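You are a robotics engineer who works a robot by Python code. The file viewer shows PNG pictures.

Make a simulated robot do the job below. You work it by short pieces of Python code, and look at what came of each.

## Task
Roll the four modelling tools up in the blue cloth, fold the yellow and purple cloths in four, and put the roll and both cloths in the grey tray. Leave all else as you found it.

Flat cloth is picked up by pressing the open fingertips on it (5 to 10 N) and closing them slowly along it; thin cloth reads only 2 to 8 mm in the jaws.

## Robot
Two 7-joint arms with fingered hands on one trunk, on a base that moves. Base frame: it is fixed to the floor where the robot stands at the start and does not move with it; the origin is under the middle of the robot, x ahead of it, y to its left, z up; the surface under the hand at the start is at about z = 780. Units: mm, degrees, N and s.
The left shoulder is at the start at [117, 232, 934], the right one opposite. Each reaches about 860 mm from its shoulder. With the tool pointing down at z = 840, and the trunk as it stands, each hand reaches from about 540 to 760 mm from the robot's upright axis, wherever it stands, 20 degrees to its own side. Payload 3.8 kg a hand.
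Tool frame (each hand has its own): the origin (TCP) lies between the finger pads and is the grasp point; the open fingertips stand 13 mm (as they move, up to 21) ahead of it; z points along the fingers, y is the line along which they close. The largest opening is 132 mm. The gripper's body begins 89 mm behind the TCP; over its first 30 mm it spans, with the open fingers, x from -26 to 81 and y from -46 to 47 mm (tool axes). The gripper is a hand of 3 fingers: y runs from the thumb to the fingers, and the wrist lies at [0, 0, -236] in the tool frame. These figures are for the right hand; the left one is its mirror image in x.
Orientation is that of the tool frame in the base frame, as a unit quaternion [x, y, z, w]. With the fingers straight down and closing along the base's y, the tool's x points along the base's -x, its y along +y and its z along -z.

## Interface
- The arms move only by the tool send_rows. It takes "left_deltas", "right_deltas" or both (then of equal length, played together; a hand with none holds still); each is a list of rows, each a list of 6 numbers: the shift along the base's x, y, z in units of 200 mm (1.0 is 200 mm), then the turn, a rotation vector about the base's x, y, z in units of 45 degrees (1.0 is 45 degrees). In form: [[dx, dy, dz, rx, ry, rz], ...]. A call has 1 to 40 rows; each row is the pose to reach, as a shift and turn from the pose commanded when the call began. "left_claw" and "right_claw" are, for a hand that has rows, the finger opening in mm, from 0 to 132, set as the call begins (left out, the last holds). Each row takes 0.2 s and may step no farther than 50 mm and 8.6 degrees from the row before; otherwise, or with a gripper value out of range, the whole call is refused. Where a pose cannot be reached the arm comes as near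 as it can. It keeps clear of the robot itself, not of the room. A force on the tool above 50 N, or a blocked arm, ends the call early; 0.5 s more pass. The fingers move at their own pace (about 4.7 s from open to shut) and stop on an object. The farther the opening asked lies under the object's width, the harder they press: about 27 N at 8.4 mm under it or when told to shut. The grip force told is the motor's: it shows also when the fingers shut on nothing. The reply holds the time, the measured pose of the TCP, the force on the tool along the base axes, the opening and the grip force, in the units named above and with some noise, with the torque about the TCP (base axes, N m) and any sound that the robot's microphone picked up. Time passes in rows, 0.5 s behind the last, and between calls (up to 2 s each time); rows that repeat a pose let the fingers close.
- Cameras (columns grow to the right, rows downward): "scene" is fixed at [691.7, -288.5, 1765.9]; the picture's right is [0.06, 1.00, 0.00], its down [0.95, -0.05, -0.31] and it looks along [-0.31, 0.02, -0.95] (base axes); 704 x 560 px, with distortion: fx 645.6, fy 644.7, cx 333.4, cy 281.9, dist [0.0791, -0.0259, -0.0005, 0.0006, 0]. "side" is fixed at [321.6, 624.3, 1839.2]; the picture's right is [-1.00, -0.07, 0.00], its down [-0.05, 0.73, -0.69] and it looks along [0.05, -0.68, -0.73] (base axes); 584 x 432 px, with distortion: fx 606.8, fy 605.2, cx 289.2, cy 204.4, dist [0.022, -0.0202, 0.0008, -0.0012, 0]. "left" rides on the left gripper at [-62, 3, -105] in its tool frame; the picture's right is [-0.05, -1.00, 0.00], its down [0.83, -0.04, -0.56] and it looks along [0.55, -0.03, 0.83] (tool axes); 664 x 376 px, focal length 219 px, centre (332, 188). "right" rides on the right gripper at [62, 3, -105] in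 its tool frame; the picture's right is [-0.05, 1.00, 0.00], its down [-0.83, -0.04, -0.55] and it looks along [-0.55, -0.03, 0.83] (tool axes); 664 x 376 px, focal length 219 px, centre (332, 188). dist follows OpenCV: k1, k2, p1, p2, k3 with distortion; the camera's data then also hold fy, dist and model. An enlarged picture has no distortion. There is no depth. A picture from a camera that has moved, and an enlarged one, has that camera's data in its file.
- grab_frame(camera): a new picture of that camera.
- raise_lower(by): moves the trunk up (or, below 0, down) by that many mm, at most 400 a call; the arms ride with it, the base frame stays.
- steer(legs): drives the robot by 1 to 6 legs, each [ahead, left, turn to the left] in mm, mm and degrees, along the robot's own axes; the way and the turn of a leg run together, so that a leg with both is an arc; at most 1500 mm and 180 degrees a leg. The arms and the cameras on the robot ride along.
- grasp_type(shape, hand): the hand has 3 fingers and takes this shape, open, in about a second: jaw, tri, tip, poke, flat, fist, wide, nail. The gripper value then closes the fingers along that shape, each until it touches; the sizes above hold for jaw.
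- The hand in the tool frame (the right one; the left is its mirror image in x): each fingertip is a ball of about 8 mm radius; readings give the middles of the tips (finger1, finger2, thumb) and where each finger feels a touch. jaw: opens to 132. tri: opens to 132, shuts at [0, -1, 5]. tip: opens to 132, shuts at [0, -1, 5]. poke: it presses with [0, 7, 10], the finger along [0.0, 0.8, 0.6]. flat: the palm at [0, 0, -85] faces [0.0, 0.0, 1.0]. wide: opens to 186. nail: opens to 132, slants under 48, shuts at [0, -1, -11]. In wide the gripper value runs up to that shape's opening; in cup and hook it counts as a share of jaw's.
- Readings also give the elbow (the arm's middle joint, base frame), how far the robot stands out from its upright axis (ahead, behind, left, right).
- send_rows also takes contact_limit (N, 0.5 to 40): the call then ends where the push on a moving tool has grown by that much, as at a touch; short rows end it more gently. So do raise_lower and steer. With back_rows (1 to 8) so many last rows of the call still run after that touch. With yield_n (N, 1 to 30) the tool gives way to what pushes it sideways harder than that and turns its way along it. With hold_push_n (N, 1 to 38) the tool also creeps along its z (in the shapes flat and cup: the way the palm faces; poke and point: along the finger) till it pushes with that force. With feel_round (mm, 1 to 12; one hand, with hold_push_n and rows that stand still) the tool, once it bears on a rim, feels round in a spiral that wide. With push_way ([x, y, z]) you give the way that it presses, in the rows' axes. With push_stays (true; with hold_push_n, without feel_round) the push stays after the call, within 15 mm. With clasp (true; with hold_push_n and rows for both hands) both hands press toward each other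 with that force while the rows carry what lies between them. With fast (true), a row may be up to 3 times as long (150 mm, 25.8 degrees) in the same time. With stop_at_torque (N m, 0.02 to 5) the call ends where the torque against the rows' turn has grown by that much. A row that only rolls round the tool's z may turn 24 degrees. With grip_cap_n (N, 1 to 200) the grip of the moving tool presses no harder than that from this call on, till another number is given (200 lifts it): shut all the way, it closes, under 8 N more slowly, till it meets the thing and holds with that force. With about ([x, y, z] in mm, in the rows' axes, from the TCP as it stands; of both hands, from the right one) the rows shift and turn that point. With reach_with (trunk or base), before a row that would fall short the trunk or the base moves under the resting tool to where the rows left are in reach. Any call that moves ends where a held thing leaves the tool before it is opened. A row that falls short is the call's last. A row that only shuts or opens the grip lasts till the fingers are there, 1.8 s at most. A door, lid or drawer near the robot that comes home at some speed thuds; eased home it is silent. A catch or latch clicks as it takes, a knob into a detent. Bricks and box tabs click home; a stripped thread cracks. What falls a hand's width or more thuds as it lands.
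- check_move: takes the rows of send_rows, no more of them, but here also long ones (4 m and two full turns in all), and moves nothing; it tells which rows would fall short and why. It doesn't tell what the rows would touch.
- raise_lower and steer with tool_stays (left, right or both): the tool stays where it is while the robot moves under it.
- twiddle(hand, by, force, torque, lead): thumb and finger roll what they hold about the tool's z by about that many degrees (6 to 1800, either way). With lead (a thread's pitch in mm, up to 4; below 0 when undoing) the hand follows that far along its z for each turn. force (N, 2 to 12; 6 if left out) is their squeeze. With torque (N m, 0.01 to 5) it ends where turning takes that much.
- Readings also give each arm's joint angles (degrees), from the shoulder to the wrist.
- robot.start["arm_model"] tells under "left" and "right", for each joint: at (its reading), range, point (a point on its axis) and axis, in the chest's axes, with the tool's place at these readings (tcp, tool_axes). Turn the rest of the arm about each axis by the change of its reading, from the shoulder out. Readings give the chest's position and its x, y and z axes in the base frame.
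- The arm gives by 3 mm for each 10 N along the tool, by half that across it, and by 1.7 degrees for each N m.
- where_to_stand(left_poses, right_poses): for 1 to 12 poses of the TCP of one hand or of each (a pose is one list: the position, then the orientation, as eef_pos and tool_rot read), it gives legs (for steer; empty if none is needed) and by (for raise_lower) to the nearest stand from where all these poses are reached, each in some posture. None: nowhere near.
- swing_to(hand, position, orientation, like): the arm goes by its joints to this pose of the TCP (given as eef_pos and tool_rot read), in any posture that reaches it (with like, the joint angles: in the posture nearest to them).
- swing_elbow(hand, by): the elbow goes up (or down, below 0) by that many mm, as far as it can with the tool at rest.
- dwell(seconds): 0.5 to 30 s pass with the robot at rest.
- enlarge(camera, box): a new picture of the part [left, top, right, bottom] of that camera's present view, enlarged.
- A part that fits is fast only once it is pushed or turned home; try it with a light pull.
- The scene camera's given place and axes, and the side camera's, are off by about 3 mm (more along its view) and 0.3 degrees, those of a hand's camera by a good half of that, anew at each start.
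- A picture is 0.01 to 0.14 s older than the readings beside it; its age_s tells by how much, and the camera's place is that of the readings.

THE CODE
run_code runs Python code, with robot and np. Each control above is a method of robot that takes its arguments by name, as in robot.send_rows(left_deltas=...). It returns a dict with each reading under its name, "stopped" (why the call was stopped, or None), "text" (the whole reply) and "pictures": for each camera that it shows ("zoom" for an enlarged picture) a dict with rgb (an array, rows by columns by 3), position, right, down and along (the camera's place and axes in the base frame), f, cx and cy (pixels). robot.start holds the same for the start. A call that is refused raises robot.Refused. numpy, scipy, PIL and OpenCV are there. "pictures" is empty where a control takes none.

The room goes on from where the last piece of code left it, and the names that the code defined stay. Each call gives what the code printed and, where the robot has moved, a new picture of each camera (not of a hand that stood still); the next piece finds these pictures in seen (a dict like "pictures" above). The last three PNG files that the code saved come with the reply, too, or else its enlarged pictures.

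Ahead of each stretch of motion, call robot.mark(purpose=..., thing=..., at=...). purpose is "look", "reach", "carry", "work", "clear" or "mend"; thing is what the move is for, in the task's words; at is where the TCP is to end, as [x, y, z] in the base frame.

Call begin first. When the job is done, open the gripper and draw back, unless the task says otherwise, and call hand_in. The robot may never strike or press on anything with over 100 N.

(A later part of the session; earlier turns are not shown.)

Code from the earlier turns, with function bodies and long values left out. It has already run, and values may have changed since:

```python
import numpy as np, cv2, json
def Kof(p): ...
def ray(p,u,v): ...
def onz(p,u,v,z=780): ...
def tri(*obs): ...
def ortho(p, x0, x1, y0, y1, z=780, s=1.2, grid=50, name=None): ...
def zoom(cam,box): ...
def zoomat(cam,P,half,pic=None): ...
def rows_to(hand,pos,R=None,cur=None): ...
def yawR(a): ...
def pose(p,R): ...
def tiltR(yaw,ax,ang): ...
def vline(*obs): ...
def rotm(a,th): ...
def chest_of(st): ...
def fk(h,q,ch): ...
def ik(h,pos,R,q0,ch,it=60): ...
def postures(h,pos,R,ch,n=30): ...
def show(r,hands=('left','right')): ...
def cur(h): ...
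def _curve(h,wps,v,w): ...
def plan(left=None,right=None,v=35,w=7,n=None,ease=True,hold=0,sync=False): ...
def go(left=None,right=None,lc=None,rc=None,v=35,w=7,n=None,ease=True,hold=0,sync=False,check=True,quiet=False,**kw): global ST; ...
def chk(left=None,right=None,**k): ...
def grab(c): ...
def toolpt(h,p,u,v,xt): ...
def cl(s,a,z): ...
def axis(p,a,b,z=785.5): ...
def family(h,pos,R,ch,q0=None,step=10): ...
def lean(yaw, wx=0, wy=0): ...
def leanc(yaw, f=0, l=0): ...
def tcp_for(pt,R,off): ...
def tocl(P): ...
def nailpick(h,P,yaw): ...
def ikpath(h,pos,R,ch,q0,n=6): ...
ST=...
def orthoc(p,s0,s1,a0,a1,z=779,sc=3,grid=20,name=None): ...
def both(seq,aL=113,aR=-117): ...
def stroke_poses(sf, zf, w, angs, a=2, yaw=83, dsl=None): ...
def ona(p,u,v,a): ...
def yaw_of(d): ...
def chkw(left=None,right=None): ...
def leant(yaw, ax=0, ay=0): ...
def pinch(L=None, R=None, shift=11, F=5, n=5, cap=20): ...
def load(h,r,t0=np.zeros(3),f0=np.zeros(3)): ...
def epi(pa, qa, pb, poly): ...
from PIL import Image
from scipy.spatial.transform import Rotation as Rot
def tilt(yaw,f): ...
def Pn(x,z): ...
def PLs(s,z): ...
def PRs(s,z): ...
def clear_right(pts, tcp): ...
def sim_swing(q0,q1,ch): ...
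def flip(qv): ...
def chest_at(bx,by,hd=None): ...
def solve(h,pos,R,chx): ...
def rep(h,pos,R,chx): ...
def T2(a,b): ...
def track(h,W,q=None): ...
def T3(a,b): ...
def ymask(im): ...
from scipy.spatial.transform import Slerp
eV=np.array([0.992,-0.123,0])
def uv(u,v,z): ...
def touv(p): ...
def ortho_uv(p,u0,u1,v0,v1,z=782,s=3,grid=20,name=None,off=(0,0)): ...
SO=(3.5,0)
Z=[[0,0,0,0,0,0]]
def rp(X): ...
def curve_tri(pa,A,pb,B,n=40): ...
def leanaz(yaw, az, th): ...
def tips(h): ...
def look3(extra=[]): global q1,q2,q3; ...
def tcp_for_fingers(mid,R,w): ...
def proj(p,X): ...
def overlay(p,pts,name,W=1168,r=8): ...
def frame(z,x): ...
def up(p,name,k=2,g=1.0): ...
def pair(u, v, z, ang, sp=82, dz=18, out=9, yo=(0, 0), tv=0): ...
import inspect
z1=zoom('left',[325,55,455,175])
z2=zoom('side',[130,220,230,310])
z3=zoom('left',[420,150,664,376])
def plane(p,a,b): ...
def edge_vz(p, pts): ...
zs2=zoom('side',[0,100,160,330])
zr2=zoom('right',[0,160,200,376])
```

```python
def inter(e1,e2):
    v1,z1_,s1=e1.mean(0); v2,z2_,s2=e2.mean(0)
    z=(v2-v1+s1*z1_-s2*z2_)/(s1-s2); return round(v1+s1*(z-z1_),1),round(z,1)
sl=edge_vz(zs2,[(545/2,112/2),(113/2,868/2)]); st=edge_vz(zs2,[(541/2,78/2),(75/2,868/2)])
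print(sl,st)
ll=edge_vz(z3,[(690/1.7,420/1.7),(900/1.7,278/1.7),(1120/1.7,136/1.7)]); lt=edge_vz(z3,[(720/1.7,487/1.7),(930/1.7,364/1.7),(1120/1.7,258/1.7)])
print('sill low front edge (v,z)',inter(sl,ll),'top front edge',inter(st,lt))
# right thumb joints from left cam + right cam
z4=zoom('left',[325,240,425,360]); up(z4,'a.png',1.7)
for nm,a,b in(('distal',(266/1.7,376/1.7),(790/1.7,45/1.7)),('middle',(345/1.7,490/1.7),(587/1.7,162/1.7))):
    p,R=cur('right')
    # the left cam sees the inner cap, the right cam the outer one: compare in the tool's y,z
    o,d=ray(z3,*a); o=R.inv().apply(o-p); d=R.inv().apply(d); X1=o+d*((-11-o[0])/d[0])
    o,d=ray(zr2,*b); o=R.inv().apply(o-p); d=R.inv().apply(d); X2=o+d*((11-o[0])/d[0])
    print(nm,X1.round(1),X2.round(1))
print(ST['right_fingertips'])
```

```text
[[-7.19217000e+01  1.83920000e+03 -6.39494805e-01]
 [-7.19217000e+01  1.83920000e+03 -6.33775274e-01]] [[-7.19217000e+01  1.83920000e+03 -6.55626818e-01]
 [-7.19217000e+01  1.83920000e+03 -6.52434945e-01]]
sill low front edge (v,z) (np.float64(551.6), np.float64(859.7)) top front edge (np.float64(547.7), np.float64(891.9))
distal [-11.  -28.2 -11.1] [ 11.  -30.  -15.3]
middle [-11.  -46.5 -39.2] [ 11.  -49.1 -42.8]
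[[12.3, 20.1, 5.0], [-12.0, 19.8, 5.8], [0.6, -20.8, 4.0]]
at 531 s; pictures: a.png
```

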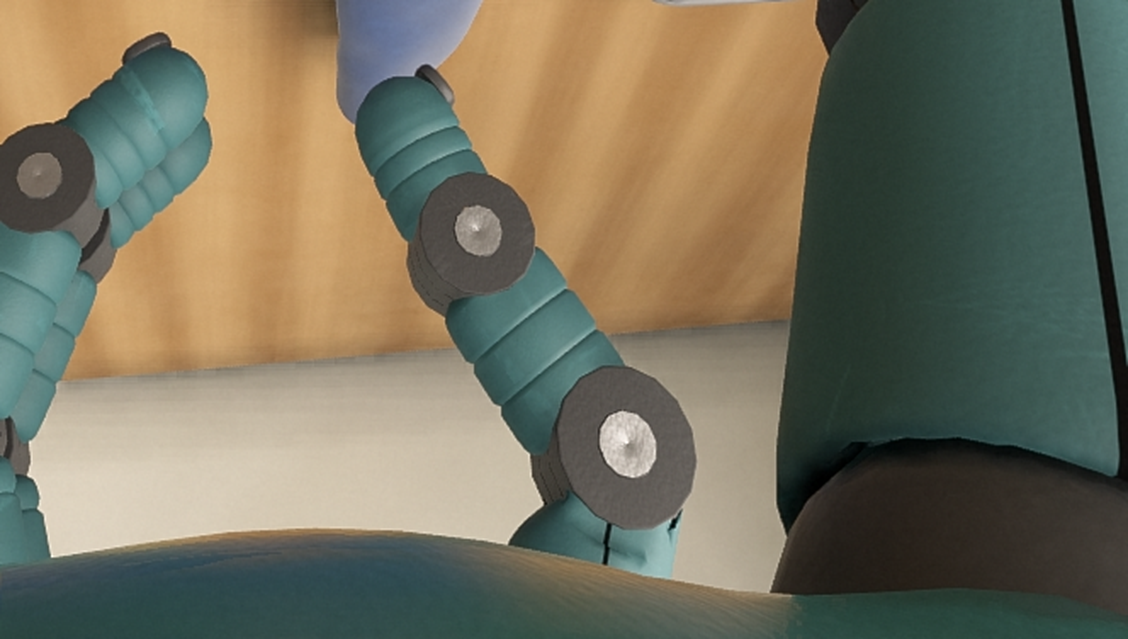

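```python
print(robot.start['chest position'],robot.start['chest axes'],robot.start['trunk travel left (down, up)'] if 'trunk travel left (down, up)' in robot.start else [k for k in robot.start])
print(ST['chest position'],ST['chest axes'])
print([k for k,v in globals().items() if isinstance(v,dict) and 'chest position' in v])
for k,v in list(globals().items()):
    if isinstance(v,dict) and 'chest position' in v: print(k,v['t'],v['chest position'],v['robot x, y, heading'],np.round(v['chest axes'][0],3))
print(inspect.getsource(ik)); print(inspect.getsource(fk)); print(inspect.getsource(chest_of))
def Pq(p,R): return [float(x) for x in p]+[float(x) for x in R.as_quat()]
Lp=[Pq(uv(226,265,792),lean(83,0,0)),Pq(uv(335,515,803),leanaz(83,165,30)),Pq(uv(190,460,815),leanaz(83,150,22)),Pq(uv(215,215,792),lean(83,0,7))]
Rp=[Pq(uv(14,261,792),lean(83,0,0)),Pq(uv(123,515,803),leanaz(83,175,30)),Pq(uv(108,460,815),leanaz(83,190,20)),Pq(uv(130,218,792),lean(83,0,-7))]
print(robot.where_to_stand(left_poses=Lp,right_poses=Rp)['text'])
```

```text
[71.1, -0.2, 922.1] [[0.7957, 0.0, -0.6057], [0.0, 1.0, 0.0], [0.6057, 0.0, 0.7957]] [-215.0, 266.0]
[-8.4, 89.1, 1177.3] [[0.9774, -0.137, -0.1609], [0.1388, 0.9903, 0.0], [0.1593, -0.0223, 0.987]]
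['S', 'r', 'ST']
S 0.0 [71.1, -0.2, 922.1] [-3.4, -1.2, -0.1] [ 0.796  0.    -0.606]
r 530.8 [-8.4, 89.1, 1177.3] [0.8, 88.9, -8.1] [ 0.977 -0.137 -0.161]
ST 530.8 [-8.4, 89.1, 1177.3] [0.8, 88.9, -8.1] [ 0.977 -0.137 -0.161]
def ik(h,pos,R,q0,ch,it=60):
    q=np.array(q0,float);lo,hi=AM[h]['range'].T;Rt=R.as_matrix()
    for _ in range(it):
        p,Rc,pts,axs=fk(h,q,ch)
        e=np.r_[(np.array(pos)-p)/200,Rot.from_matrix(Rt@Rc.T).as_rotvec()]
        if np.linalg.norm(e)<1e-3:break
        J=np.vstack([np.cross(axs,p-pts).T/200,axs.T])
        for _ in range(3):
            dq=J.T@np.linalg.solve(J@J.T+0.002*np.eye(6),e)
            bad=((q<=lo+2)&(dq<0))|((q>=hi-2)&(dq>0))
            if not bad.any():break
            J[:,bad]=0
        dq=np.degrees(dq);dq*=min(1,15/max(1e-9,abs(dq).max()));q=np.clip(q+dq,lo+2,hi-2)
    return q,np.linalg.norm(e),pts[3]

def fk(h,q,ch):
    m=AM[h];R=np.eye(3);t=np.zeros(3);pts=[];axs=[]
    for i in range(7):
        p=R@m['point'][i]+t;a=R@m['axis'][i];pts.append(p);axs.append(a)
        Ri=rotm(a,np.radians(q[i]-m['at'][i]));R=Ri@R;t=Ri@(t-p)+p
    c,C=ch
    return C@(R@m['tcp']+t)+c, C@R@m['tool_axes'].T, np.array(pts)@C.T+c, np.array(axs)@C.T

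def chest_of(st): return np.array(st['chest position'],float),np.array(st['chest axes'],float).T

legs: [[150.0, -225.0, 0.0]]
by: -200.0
at 531 s; pictures: scene, side
```

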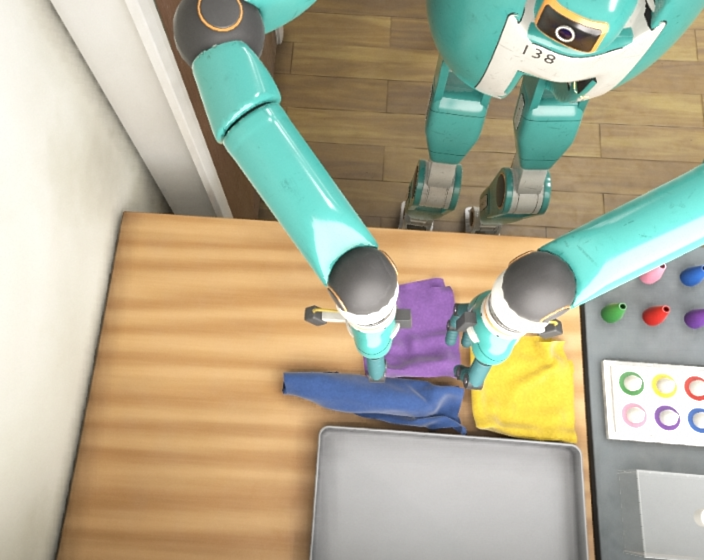

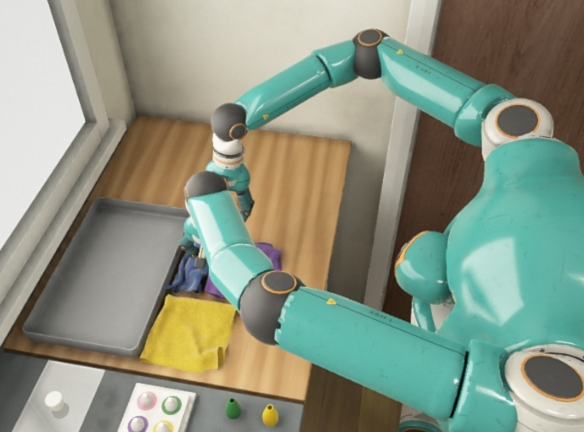

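```python
def chest_model(bx,by,hd,d):
    f=np.interp(d,[0,85,170,255],[0,0.39,0.72,1]); x=-9.2+83.7*f; pit=9.3+28*f
    Rz=Rot.from_euler('z',hd,degrees=True).as_matrix()
    return (np.r_[bx,by,0]+Rz@np.array([x,0,1177.3-d]), Rz@Rot.from_euler('y',pit,degrees=True).as_matrix())
def sim(h,steps,q=None,P=None,R=None,ch=None,pr=True):
    q=np.array(ST[h+'_joint angles'],float) if q is None else q
    if P is None: P,R=cur(h)
    ch=ch or chest_of(ST); out=[]
    for nm,p,Rw,c2 in steps:
        sl=Slerp([0,1],Rot.concatenate([R,Rw])); c2=c2 or ch
        sc=Slerp([0,1],Rot.from_matrix([ch[1],c2[1]])); mc=1e9
        for t in np.linspace(0,1,9)[1:]:
            cc=(ch[0]+(c2[0]-ch[0])*t,sc(t).as_matrix())
            q,err,el=ik(h,P+(np.array(p)-P)*t,sl(t),q,cc); o=fk(h,q,cc)
            if h=='right': mc=min(mc,clear_right(o[2],o[0]))
        sw=np.linalg.norm(o[2][5]-o[2][1])
        if pr: print(h[0],nm.ljust(9),'err %.1f'%np.linalg.norm(o[0]-p),'sw %d'%sw,np.round(q).astype(int).tolist(),'elb',el.round(0),('clr %d'%mc) if h=='right' else '')
        P,R,ch=np.array(p,float),Rw,c2
def seq(ch):
    L=[('pre',uv(226,262,870),lean(83,-3,0),None),('stand',uv(226,262,870),lean(83,-3,0),ch),('roll',uv(226,265,792),lean(83,-3,0),None),('lift',uv(240,290,880),lean(83,-12,0),None),('place',uv(335,515,803),leanaz(83,165,30),None),
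       ('purp',uv(215,215,792),lean(83,0,7),None),('lift',uv(200,280,960),lean(83,-22,7),None),('lay',uv(195,460,815),leanaz(83,150,22),None),
       ('yel',uv(382,280,792),lean(83,0,7),None),('lift',uv(370,300,950),lean(83,-22,7),None),('lay',uv(365,460,815),lean(83,-15,7),None)]
    R_=[('pre',uv(14,261,870),lean(83,-3,0),None),('stand',uv(14,261,870),lean(83,-3,0),ch),('roll',uv(14,261,792),lean(83,0,0),None),('lift',uv(28,290,880),lean(83,-12,0),None),('place',uv(123,515,803),leanaz(83,175,30),None),
       ('purp',uv(130,218,792),lean(83,0,-7),None),('lift',uv(118,280,960),lean(83,-22,-7),None),('lay',uv(112,460,815),lean(83,-19,-3),None),
       ('yel',uv(297,280,792),lean(83,0,-7),None),('lift',uv(288,300,950),lean(83,-22,-7),None),('lay',uv(283,460,815),lean(83,-15,-7),None)]
    sim('left',L); sim('right',R_)
for st in((66,30,-11,170),):
    print(st,touv(st[:2]).round(0)); seq(chest_model(*st))
```

```text
(66, 30, -11, 170) [ 305. -252.]
l pre       err 26.6 sw 622 [100, -11, -90, 6, -77, 77, 38] elb [ 326.  126. 1155.] 
l stand     err 52.9 sw 621 [136, -4, -82, 2, -80, 112, 39] elb [ 415.   -4. 1060.] 
l roll      err 53.1 sw 621 [127, -6, -60, 2, -106, 106, 39] elb [ 418.   -5. 1024.] 
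l lift      err 56.6 sw 621 [136, -4, -27, 2, -141, 110, 38] elb [ 418.    5. 1088.] 
l place     err 25.4 sw 621 [122, 12, -13, 2, -159, 70, 21] elb [ 493.   90. 1040.] 
l purp      err 72.8 sw 621 [127, -9, 0, 2, -159, 109, 40] elb [4.240e+02 1.000e+00 1.039e+03] 
l lift      err 61.0 sw 621 [146, -6, -3, 2, -164, 108, 42] elb [ 388.    0. 1140.] 
l lay       err 9.8 sw 621 [126, 1, -3, 2, -164, 74, 31] elb [ 458.   39. 1051.] 
l yel       err 83.7 sw 621 [120, 13, 1, 2, -160, 114, 17] elb [ 501.  106. 1034.] 
l lift      err 97.5 sw 621 [141, 14, -93, 2, -74, 115, 23] elb [ 464.   69. 1114.] 
l lay       err 28.0 sw 621 [124, 16, -46, 2, -118, 87, 16] elb [ 496.   99. 1046.] 
r pre       err 0.0 sw 559 [85, 57, -84, 63, -83, 72, 22] elb [ 241. -369. 1179.] clr 117
r stand     err 0.0 sw 432 [116, 80, -72, 103, -79, 92, 47] elb [ 281. -490. 1079.] clr 94
r roll      err 0.1 sw 434 [109, 77, -76, 102, -84, 85, 47] elb [ 292. -489. 1050.] clr 99
r lift      err 0.1 sw 425 [116, 79, -71, 105, -85, 86, 49] elb [ 282. -489. 1080.] clr 99
r place     err 0.0 sw 569 [114, 44, -76, 59, -106, 64, 40] elb [ 412. -353. 1016.] clr 115
r purp      err 0.0 sw 394 [109, 69, -72, 112, -82, 82, 64] elb [ 326. -465. 1035.] clr 135
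r lift      err 0.0 sw 400 [122, 75, -63, 111, -84, 85, 62] elb [ 300. -472. 1099.] clr 117
r lay       err 0.0 sw 556 [114, 49, -73, 64, -95, 74, 37] elb [ 398. -380. 1026.] clr 126
r yel       err 0.0 sw 497 [116, 38, -73, 85, -86, 85, 68] elb [ 425. -320. 1018.] clr 202
r lift      err 0.0 sw 453 [129, 47, -67, 98, -92, 87, 77] elb [ 401. -348. 1102.] clr 215
r lay       err 0.2 sw 601 [121, 24, -72, 41, -93, 77, 39] elb [ 441. -240. 1026.] clr 218
at 531 s; pictures: none, as the robot has not moved
```

```python
def seq(ch):
    L=[('pre',uv(232,240,875),lean(83,-6,9),None),('stand',uv(232,240,875),lean(83,-6,9),ch),('roll',uv(226,265,792),lean(83,-3,0),None),('lift',uv(240,290,880),lean(83,-12,0),None),('place',uv(335,515,803),leanaz(83,165,30),None),
       ('purp',uv(215,215,792),lean(83,0,7),None),('lift',uv(200,280,960),lean(83,-22,7),None),('lay',uv(195,460,815),leanaz(83,150,22),None),
       ('yel',uv(382,280,792),lean(83,0,7),None),('lift',uv(370,300,950),lean(83,-22,7),None),('lay',uv(365,460,815),lean(83,-15,7),None)]
    R_=[('pre',uv(14,261,870),lean(83,-3,0),None),('stand',uv(14,261,870),lean(83,-3,0),ch),('roll',uv(14,261,792),lean(83,0,0),None),('lift',uv(28,290,880),lean(83,-12,0),None),('place',uv(123,515,803),leanaz(83,175,30),None),
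       ('purp',uv(130,218,792),lean(83,0,-7),None),('lift',uv(118,280,960),lean(83,-22,-7),None),('lay',uv(112,460,815),lean(83,-19,-3),None),
       ('yel',uv(297,280,792),lean(83,0,-7),None),('lift',uv(288,300,950),lean(83,-22,-7),None),('lay',uv(283,460,815),lean(83,-18,-7),None)]
    sim('left',L); sim('right',R_)
for st in((66,30,-11,170),(68,40,-9,185)):
    print(st,touv(st[:2]).round(0)); seq(chest_model(*st))
```

```text
(66, 30, -11, 170) [ 305. -252.]
l pre       err 0.1 sw 599 [99, 7, -89, 42, -82, 67, 55] elb [ 358.  177. 1167.] 
l stand     err 0.0 sw 447 [131, 44, -80, 99, -81, 80, 88] elb [ 517.  233. 1108.] 
l roll      err 0.0 sw 497 [127, 33, -87, 85, -82, 82, 82] elb [ 521.  182. 1066.] 
l lift      err 0.1 sw 490 [135, 37, -85, 87, -83, 87, 82] elb [ 511.  195. 1119.] 
l place     err 0.0 sw 565 [121, 40, -89, 60, -101, 61, 57] elb [ 529.  226. 1043.] 
l purp      err 0.0 sw 453 [124, 38, -84, 98, -83, 76, 90] elb [ 526.  209. 1061.] 
l lift      err 0.0 sw 480 [143, 37, -81, 90, -87, 86, 89] elb [ 493.  187. 1160.] 
l lay       err 0.1 sw 598 [125, 21, -84, 43, -91, 69, 55] elb [ 506.  119. 1041.] 
l yel       err 0.0 sw 432 [118, 63, -83, 103, -81, 76, 70] elb [ 508.  351. 1061.] 
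l lift      err 0.0 sw 404 [135, 65, -79, 110, -88, 85, 80] elb [ 487.  348. 1139.] 
l lay       err 0.0 sw 554 [121, 46, -84, 65, -89, 73, 50] elb [ 528.  260. 1052.] 
r pre       err 0.0 sw 559 [85, 57, -84, 63, -83, 72, 22] elb [ 241. -369. 1179.] clr 117
r stand     err 0.0 sw 432 [116, 80, -72, 103, -79, 92, 47] elb [ 281. -490. 1079.] clr 94
r roll      err 0.1 sw 434 [109, 77, -76, 102, -84, 85, 47] elb [ 292. -489. 1050.] clr 99
r lift      err 0.1 sw 425 [116, 79, -71, 105, -85, 86, 49] elb [ 282. -489. 1080.] clr 99
r place     err 0.0 sw 569 [114, 44, -76, 59, -106, 64, 40] elb [ 412. -353. 1016.] clr 115
r purp      err 0.0 sw 394 [109, 69, -72, 112, -82, 82, 64] elb [ 326. -465. 1035.] clr 135
r lift      err 0.0 sw 400 [122, 75, -63, 111, -84, 85, 62] elb [ 300. -472. 1099.] clr 117
r lay       err 0.0 sw 556 [114, 49, -73, 64, -95, 74, 37] elb [ 398. -380. 1026.] clr 126
r yel       err 0.0 sw 497 [116, 38, -73, 85, -86, 85, 68] elb [ 425. -320. 1018.] clr 202
r lift      err 0.0 sw 453 [129, 47, -67, 98, -92, 87, 77] elb [ 401. -348. 1102.] clr 215
r lay       err 0.1 sw 590 [119, 27, -73, 48, -96, 74, 43] elb [ 439. -258. 1024.] clr 218
(68, 40, -9, 185) [ 315. -252.]
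l pre       err 0.1 sw 599 [99, 7, -89, 42, -82, 67, 55] elb [ 358.  177. 1167.] 
l stand     err 0.0 sw 461 [134, 40, -79, 95, -80, 82, 88] elb [ 514.  232. 1097.] 
l roll      err 0.0 sw 508 [130, 30, -85, 81, -81, 83, 81] elb [ 517.  183. 1055.] 
l lift      err 0.1 sw 504 [138, 33, -84, 83, -83, 88, 81] elb [ 506.  195. 1108.] 
l place     err 0.0 sw 573 [124, 36, -88, 57, -100, 62, 55] elb [ 527.  225. 1032.] 
l purp      err 0.0 sw 464 [128, 34, -82, 94, -82, 77, 89] elb [ 522.  210. 1051.] 
l lift      err 0.0 sw 496 [146, 33, -80, 85, -86, 87, 87] elb [ 486.  186. 1150.] 
l lay       err 0.0 sw 608 [128, 15, -83, 35, -90, 70, 51] elb [ 493.  109. 1029.] 
l yel       err 0.0 sw 439 [121, 59, -82, 101, -80, 78, 70] elb [ 510.  353. 1048.] 
l lift      err 0.0 sw 417 [138, 61, -78, 107, -87, 86, 79] elb [ 488.  347. 1130.] 
l lay       err 0.0 sw 561 [124, 42, -83, 62, -89, 75, 50] elb [ 527.  259. 1041.] 
r pre       err 0.0 sw 559 [85, 57, -84, 63, -83, 72, 22] elb [ 241. -369. 1179.] clr 117
r stand     err 0.0 sw 425 [117, 85, -71, 105, -78, 94, 46] elb [ 280. -487. 1068.] clr 97
r roll      err 0.1 sw 424 [110, 83, -75, 105, -82, 87, 46] elb [ 290. -487. 1042.] clr 104
r lift      err 0.1 sw 417 [118, 85, -70, 107, -83, 88, 48] elb [ 281. -486. 1069.] clr 105
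r place     err 0.0 sw 555 [115, 50, -75, 65, -106, 66, 42] elb [ 417. -362. 1008.] clr 121
r purp      err 0.0 sw 381 [110, 75, -70, 116, -80, 83, 64] elb [ 326. -465. 1030.] clr 140
r lift      err 0.0 sw 395 [124, 80, -61, 112, -82, 87, 61] elb [ 301. -469. 1087.] clr 124
r lay       err 0.0 sw 543 [115, 56, -71, 69, -95, 76, 38] elb [ 401. -387. 1018.] clr 133
r yel       err 0.0 sw 480 [117, 43, -72, 90, -85, 87, 70] elb [ 434. -325. 1010.] clr 209
r lift      err 0.0 sw 442 [130, 52, -66, 101, -91, 89, 77] elb [ 408. -349. 1093.] clr 226
r lay       err 0.0 sw 574 [120, 34, -72, 56, -96, 76, 47] elb [ 449. -274. 1015.] clr 228
at 531 s; pictures: none, as the robot has not moved
```

```python
print(robot.start['stands out'])
c1=chest_model(0.8,88.9,-8.1,170)
sim('left',[('low',*cur('left'),c1)]); sim('right',[('low',*cur('right'),c1)])
up(robot.start['pictures']['side'],'a.png',1.6); up(robot.start['pictures']['scene'],'b.png',1.4)
```

```text
[560.0, 300.0, 290.0, 520.0]
l low       err 0.0 sw 534 [133, 28, -79, 73, -80, 82, 76] elb [ 434.  225. 1098.] 
r low       err 0.0 sw 445 [115, 79, -68, 100, -75, 88, 48] elb [ 246. -418. 1075.] clr 102
at 531 s; pictures: a.png, b.png
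```

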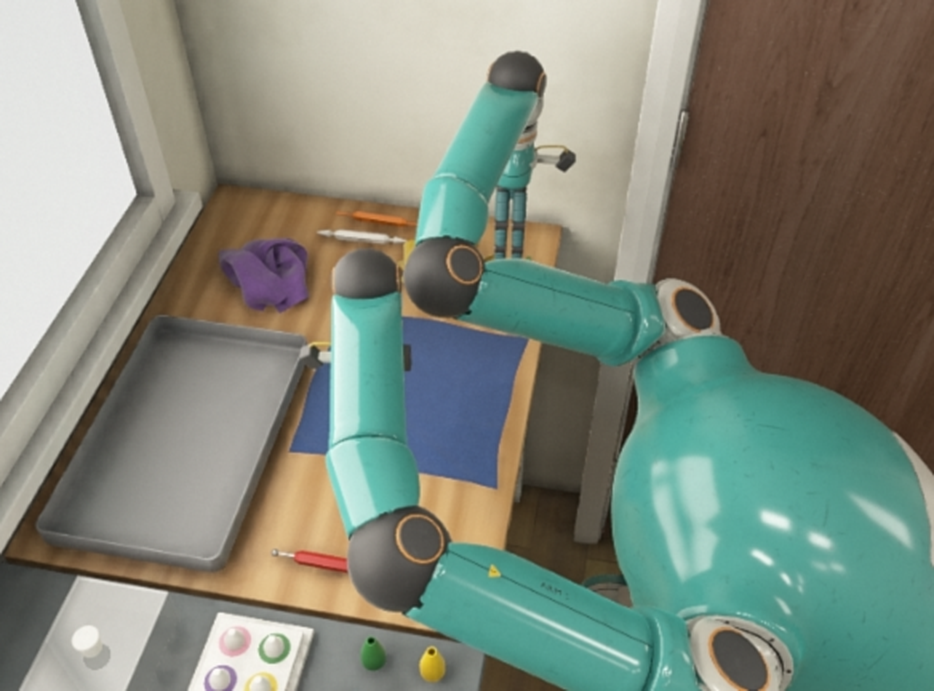

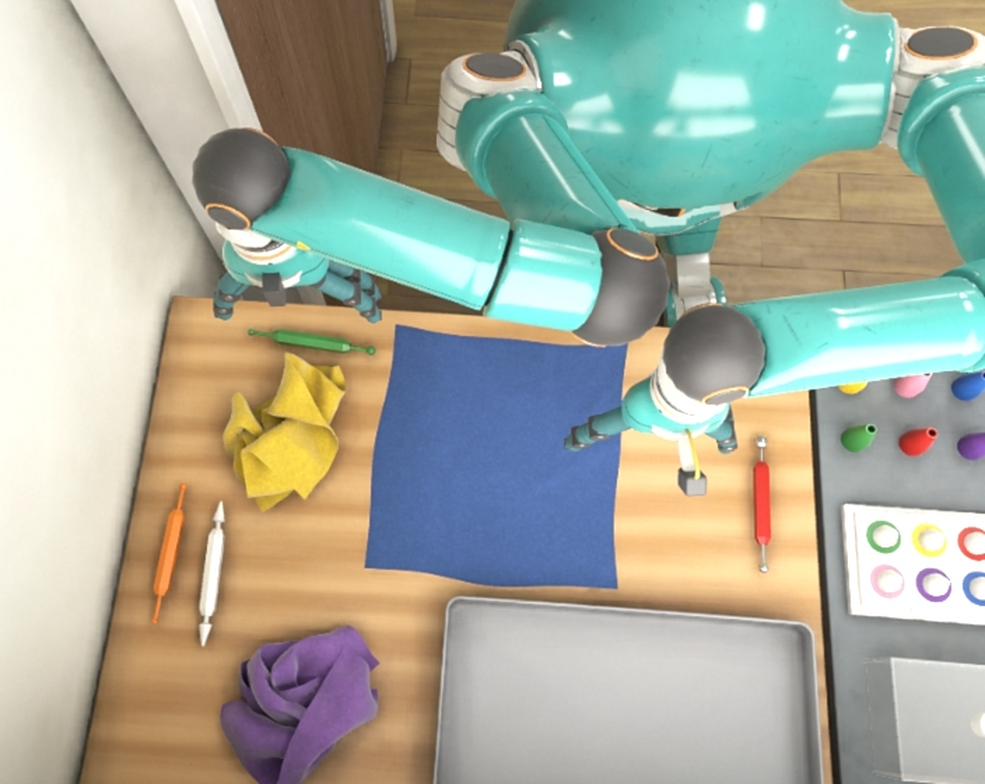

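```python
robot.mark(purpose='reach',thing='roll',at=[float(x) for x in uv(14,261,792)])
r=robot.raise_lower(by=-170,tool_stays='both'); ST.update(r); show(r)
print(r['text'])
o=fk('right',np.array(ST['right_joint angles'],float),chest_of(ST)); print('clr',clear_right(o[2],o[0]))
print(chest_model(0.8,88.9,-8.1,170))
```

```text
t 534.0 stopped None
left pos [524.0, -103.6, 886.5] z [ 0.09 -0.16 -0.98] y [-0.99  0.11 -0.11] w 26.6 gf 0.0 F [-0.1, -0.2, -0.1] elb [437.8, 224.9, 1095.9] q [136, 29, -79, 74, -80, 83, 76]
right pos [508.8, -211.5, 889.5] z [ 0.09  0.15 -0.98] y [-0.99  0.13 -0.07] w 24.5 gf 0.0 F [-0.5, 0.2, -0.6] elb [248.9, -421.0, 1070.9] q [118, 80, -67, 101, -75, 89, 49]
t: 534.0
left_eef_pos: [524.0, -103.6, 886.5]
left_tool_rot: [-0.661, 0.745, -0.091, -0.017]
left_wrist_force: [-0.1, -0.2, -0.1]
left_torque: [0.04, -0.01, 0.01]
left_gripper_width: 26.6
left_grasp_force: 0.0
left_shape: jaw
left_fingertips: [[-12.6, 20.9, 5.3], [11.6, 20.9, 4.6], [0.1, -22.9, 4.3]]
left_joint angles: [135.9, 28.6, -78.9, 73.8, -80.0, 83.4, 76.5]
left_elbow: [437.8, 224.9, 1095.9]
right_eef_pos: [508.8, -211.5, 889.5]
right_tool_rot: [-0.659, 0.747, 0.025, 0.085]
right_wrist_force: [-0.5, 0.2, -0.6]
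right_torque: [-0.02, -0.09, -0.01]
right_gripper_width: 24.5
right_grasp_force: 0.0
right_shape: jaw
right_fingertips: [[12.3, 20.1, 5.0], [-12.0, 19.8, 5.8], [0.6, -20.8, 4.0]]
right_joint angles: [117.7, 79.9, -67.2, 100.9, -74.9, 88.9, 49.2]
right_elbow: [248.9, -421.0, 1070.9]
trunk travel left (down, up): [-304.0, 178.0]
robot x, y, heading: [0.8, 88.9, -8.1]
stands out: [610.0, 290.0, 300.0, 540.0]
chest position: [55.8, 79.9, 1004.9]
chest axes: [[0.8369, -0.1173, -0.5347], [0.1388, 0.9903, 0.0], [0.5295, -0.0742, 0.8451]]
stops so far: 2
clr 106.63055777781032
(array([  51.35456806,   81.70501949, 1007.3       ]), array([[ 0.86201287,  0.14090123,  0.48690929],
       [-0.1226826 ,  0.99002366, -0.06929745],
       [-0.49181582,  0.        ,  0.87069926]]))
at 534 s; pictures: scene, side
```

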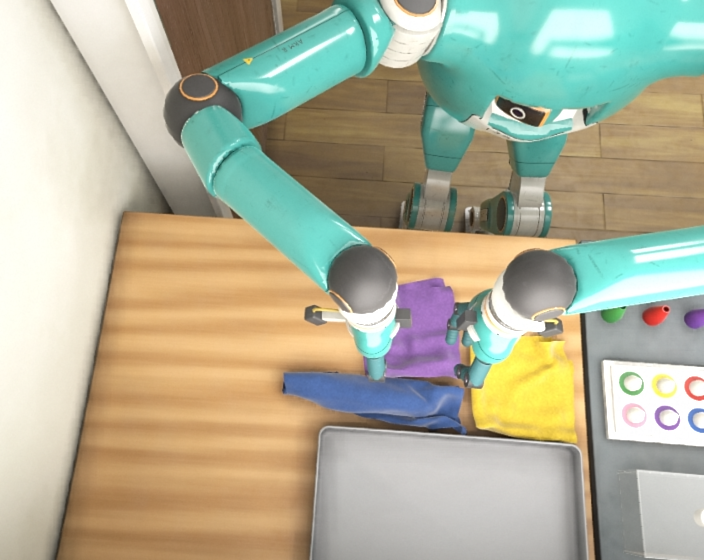

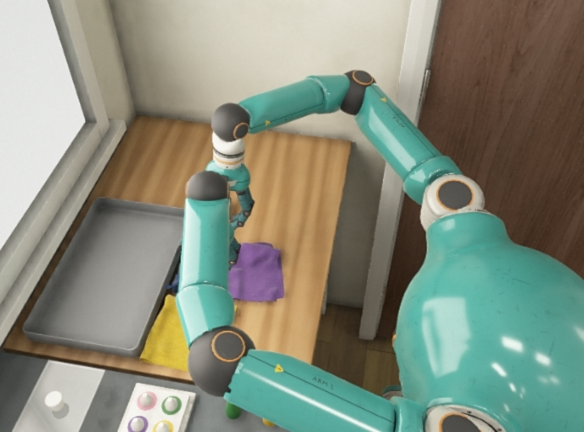

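```python
r=robot.steer(legs=[[72,-47,-3]],tool_stays='left'); ST.update(r); show(r)
print([l for l in r['text'].split('\n') if not l.startswith(('left_','right_'))])
o=fk('right',np.array(ST['right_joint angles'],float),chest_of(ST)); print('clr',clear_right(o[2],o[0]))
print([(touv(cur(h)[0]).round(0)) for h in('left','right')])
```

```text
t 536.2 stopped None
left pos [524.0, -102.4, 885.0] z [ 0.09 -0.16 -0.98] y [-0.99  0.11 -0.11] w 26.6 gf 0.1 F [-0.1, -0.2, -0.4] elb [519.0, 234.0, 1105.9] q [134, 45, -78, 103, -80, 82, 92]
right pos [556.3, -294.6, 888.5] z [ 0.1   0.15 -0.98] y [-0.98  0.18 -0.07] w 24.5 gf 0.1 F [-0.3, 0.2, -0.3] elb [285.8, -491.1, 1071.1] q [118, 80, -67, 101, -75, 89, 49]
['t: 536.2', 'trunk travel left (down, up): [-303.0, 178.0]', 'robot x, y, heading: [63.8, 29.8, -11.0]', 'stands out: [610.0, 290.0, 340.0, 540.0]', 'chest position: [118.7, 19.1, 1004.7]', 'chest axes: [[0.8298, -0.1592, -0.5349], [0.1884, 0.9821, 0.0], [0.5253, -0.1007, 0.8449]]', 'stops so far: 2']
clr 102.17142214471355
[array([230., 218.]), array([ 43., 274.])]
at 536 s; pictures: scene, right, side
```

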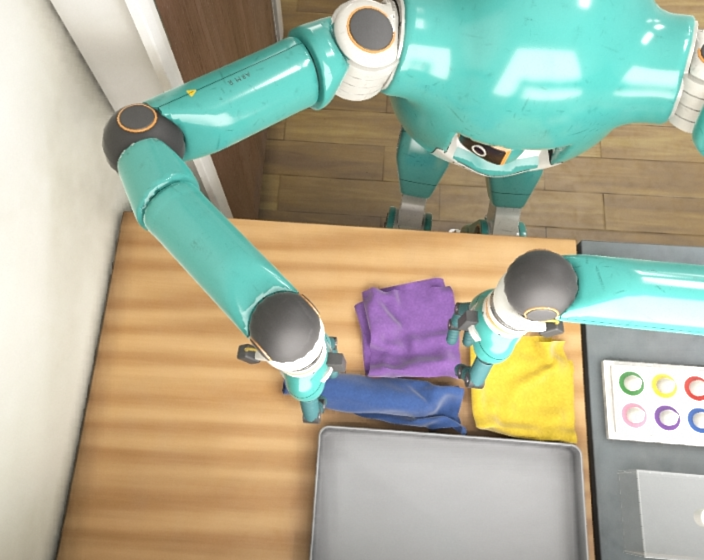

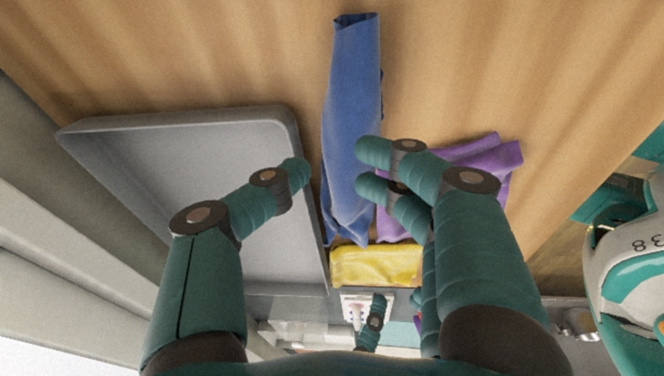

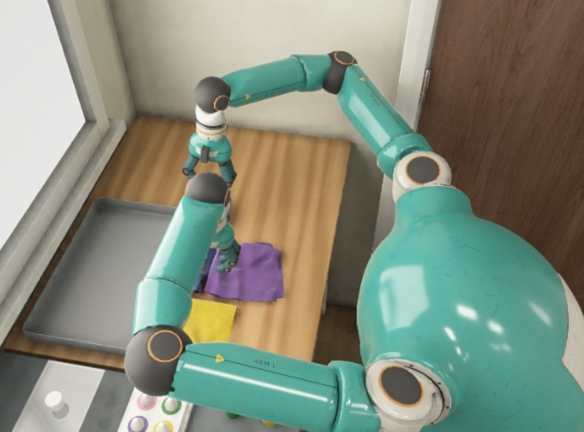

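```python
zr=zoom('right',[260,0,460,200]); zl=zoom('left',[290,50,470,200])
a=ortho_uv(zr,-50,130,200,340,z=790,s=3.6,grid=10); b=ortho_uv(zl,150,290,200,340,z=788,s=3.6,grid=10)
Image.fromarray(np.hstack([a,b])).save('a.png')
zs=zoom('scene',[270,260,490,450]); ortho_uv(zs,-50,290,60,340,z=788,s=3.4,grid=20,name='b.png',off=SO)
up(zr,'c.png',1.5)
```

```text
at 536 s; pictures: a.png, b.png, c.png
```

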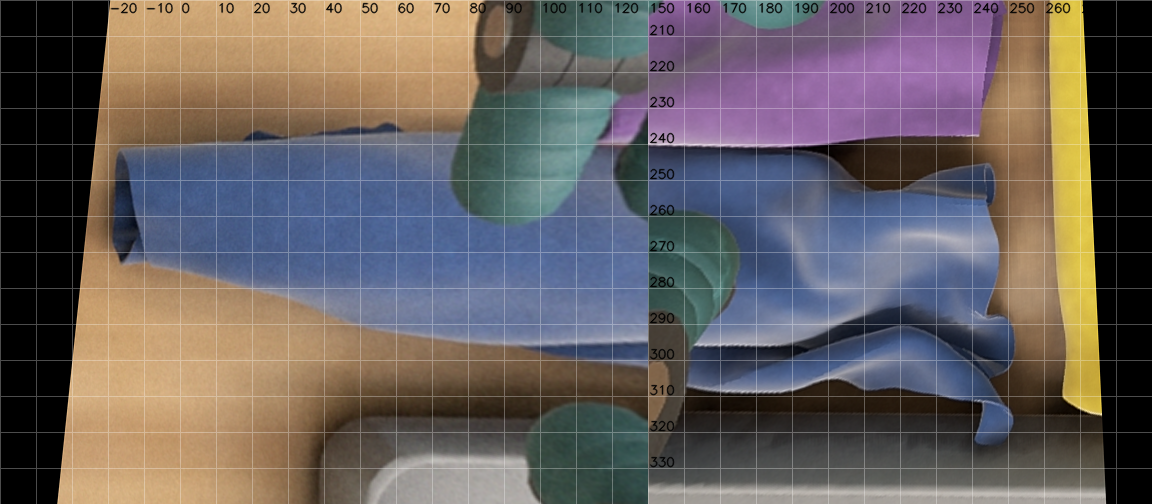

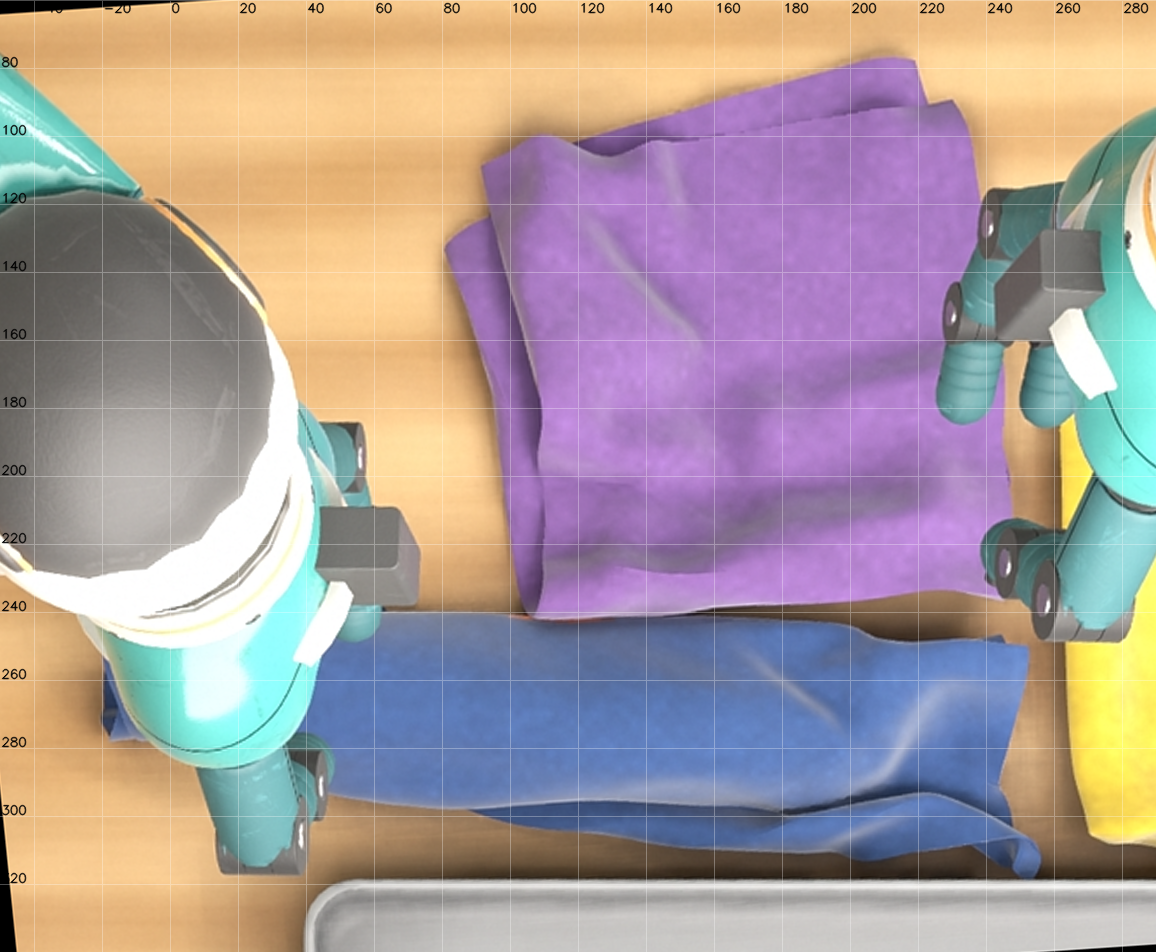

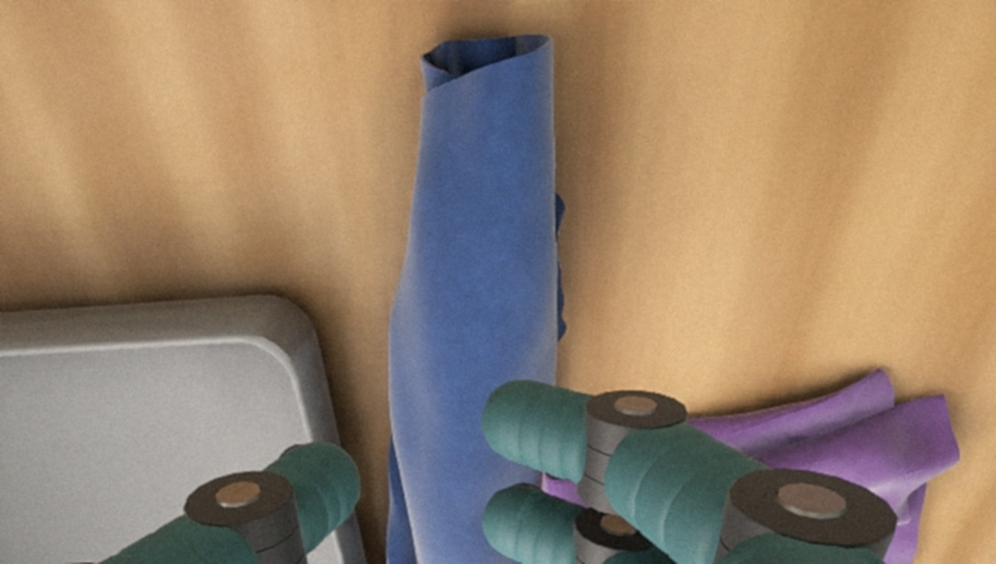

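```python
RL=lean(83,-4,0.5); RR=lean(83,0,0)
WL=[(uv(226,258,860),lean(83,-4,4)),(uv(224,272,828),RL),(uv(224,273,803),RL)]
WR=[(uv(24,264,862),lean(82,-2,-4)),(uv(14,260,830),RR),(uv(14,260,802),RR)]
track('right',WR)
robot.mark(purpose='reach',thing='roll',at=[float(x) for x in uv(14,260,793)])
r=go(left=WL,right=WR,lc=37,rc=50,v=18,sync=True)
up(zoom('left',[200,60,460,260]),'a.png',1.5); up(zoom('right',[200,40,460,260]),'b.png',1.5)
print([np.r_[touv(t),t[2]].round(0) for t in tips('left')])
```

```text
r [ 544. -313.  862.] err 0.1 [116, 80, -70, 102, -77, 91, 47] elb [ 287. -492. 1065.] clr 101
r [ 539. -322.  830.] err 0.1 [114, 79, -72, 103, -81, 91, 47] elb [ 292. -491. 1056.] clr 105
r [ 539. -322.  802.] err 0.1 [112, 78, -73, 103, -83, 88, 47] elb [ 292. -492. 1046.] clr 105
t 538.2 stopped None
left pos [576.9, -115.2, 802.9] z [ 0.07 -0.01 -1.  ] y [-0.99  0.12 -0.07] w 37.1 gf 0.0 F [-0.3, -0.2, -0.3] elb [524.0, 184.0, 1061.0] q [129, 34, -84, 85, -84, 84, 82]
right pos [538.3, -322.0, 801.9] z [ 0.  0. -1.] y [-0.99  0.12 -0.  ] w 50.0 gf 0.1 F [-0.3, 0.2, -0.4] elb [292.1, -492.1, 1042.9] q [111, 78, -72, 103, -84, 88, 47]
  >> ["left joints allow a turn about the tool's z of: [250.0, -90.0]", "right joints allow a turn about the tool's z of: [120.0, -220.0]", 'stops so far: 2']
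[array([236., 245., 795.]), array([212., 247., 796.]), array([224., 300., 801.])]
at 538 s; pictures: scene, right, left, side, a.png, b.png
```

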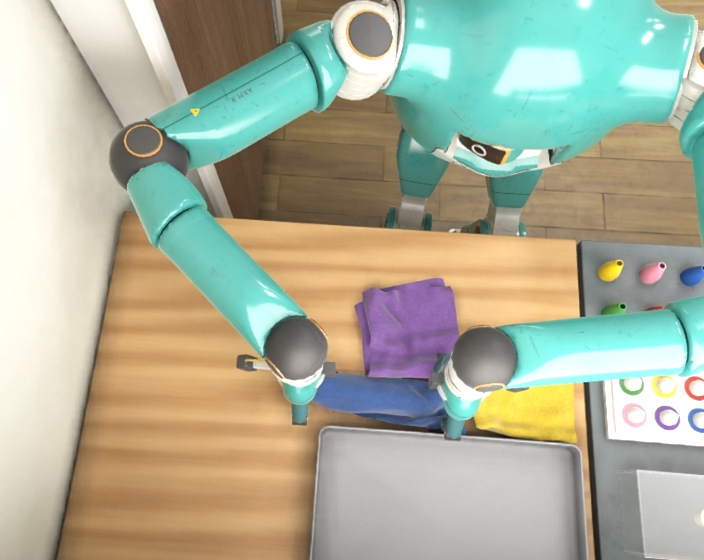

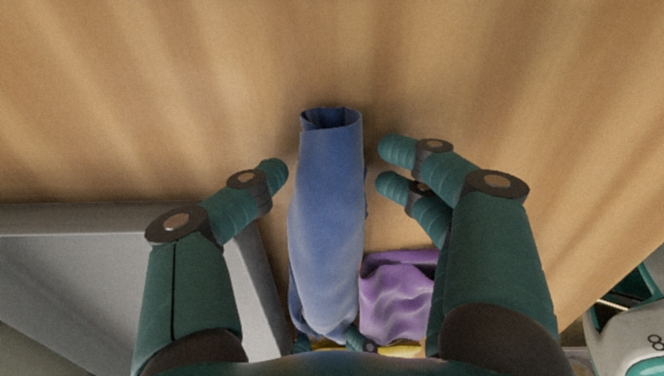

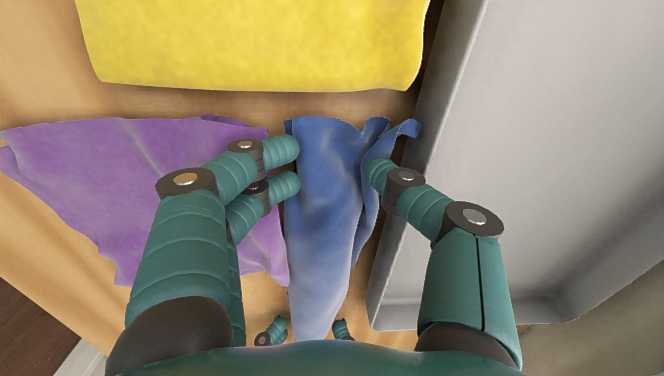

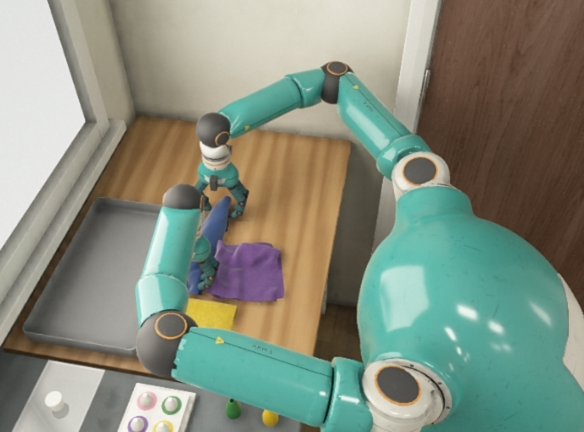

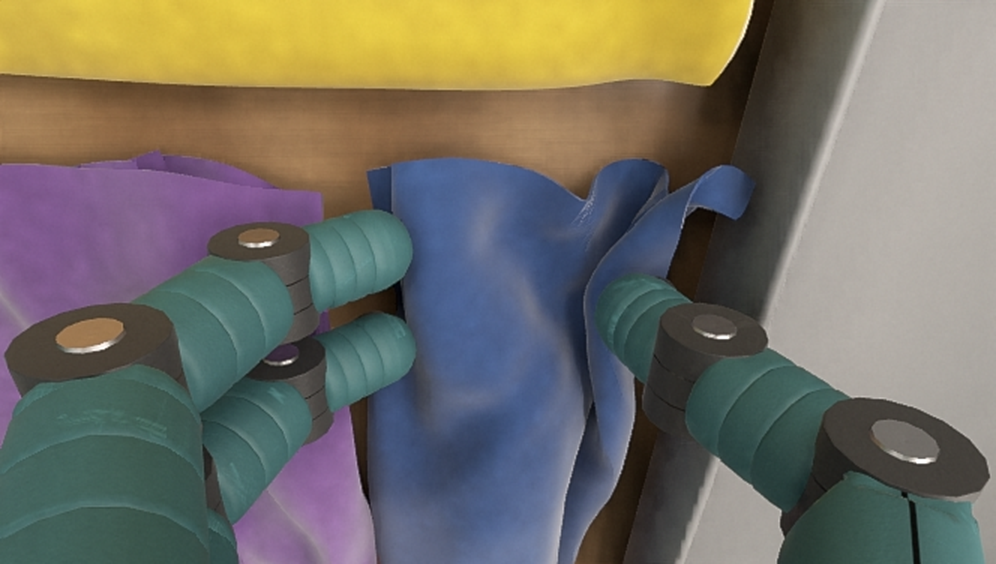

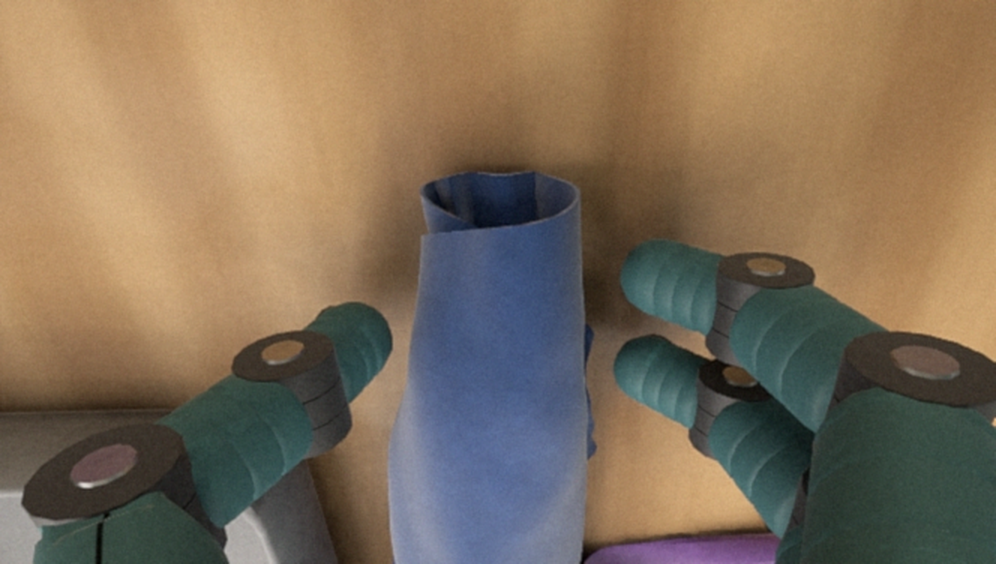

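```python
r=go(left=[uv(224,273,796)],right=[uv(14,260,795)],n=1,hold=3,hold_push_n=4)
r=robot.send_rows(left_deltas=Z*11,right_deltas=Z*11,left_claw=0,right_claw=0,grip_cap_n=20,hold_push_n=4); ST.update(r); show(r)
print(ST['left_fingertips'],ST['right_fingertips'])
up(zoom('left',[200,60,460,260]),'a.png',1.5); up(zoom('right',[200,40,460,260]),'b.png',1.5)
```

```text
t 539.4 stopped None
left pos [577.1, -115.2, 793.2] z [ 0.07 -0.02 -1.  ] y [-0.99  0.12 -0.07] w 37.4 gf 0.0 F [-0.9, 0.5, 5.1] elb [523.9, 184.0, 1054.9] q [128, 34, -84, 85, -85, 83, 82]
right pos [538.0, -321.9, 794.4] z [ 0.  0. -1.] y [-0.99  0.12 -0.  ] w 50.0 gf 0.0 F [-0.3, -0.3, 3.6] elb [292.1, -492.0, 1040.0] q [110, 78, -72, 103, -84, 88, 47]
  >> ["left joints allow a turn about the tool's z of: [250.0, -90.0]", "right joints allow a turn about the tool's z of: [120.0, -220.0]", 'stops so far: 2']
t 545.0 stopped None
left pos [577.4, -115.9, 793.2] z [ 0.07 -0.01 -1.  ] y [-0.99  0.12 -0.07] w 0.0 gf 19.8 F [0.0, -1.3, 3.6] elb [523.8, 182.0, 1056.1] q [128, 34, -84, 84, -85, 83, 82]
right pos [538.7, -321.4, 795.5] z [ 0.  0. -1.] y [-0.99  0.12 -0.  ] w 0.0 gf 19.6 F [-0.1, 1.7, 3.0] elb [292.1, -492.0, 1040.0] q [110, 78, -72, 104, -84, 88, 47]
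[[-12.0, 5.9, 6.0], [12.1, 7.8, 6.3], [0.3, -9.5, 5.0]] [[11.6, 5.5, 7.3], [-12.1, 6.8, 6.2], [0.1, -8.0, 4.9]]
at 545 s; pictures: scene, right, left, side, a.png, b.png
```

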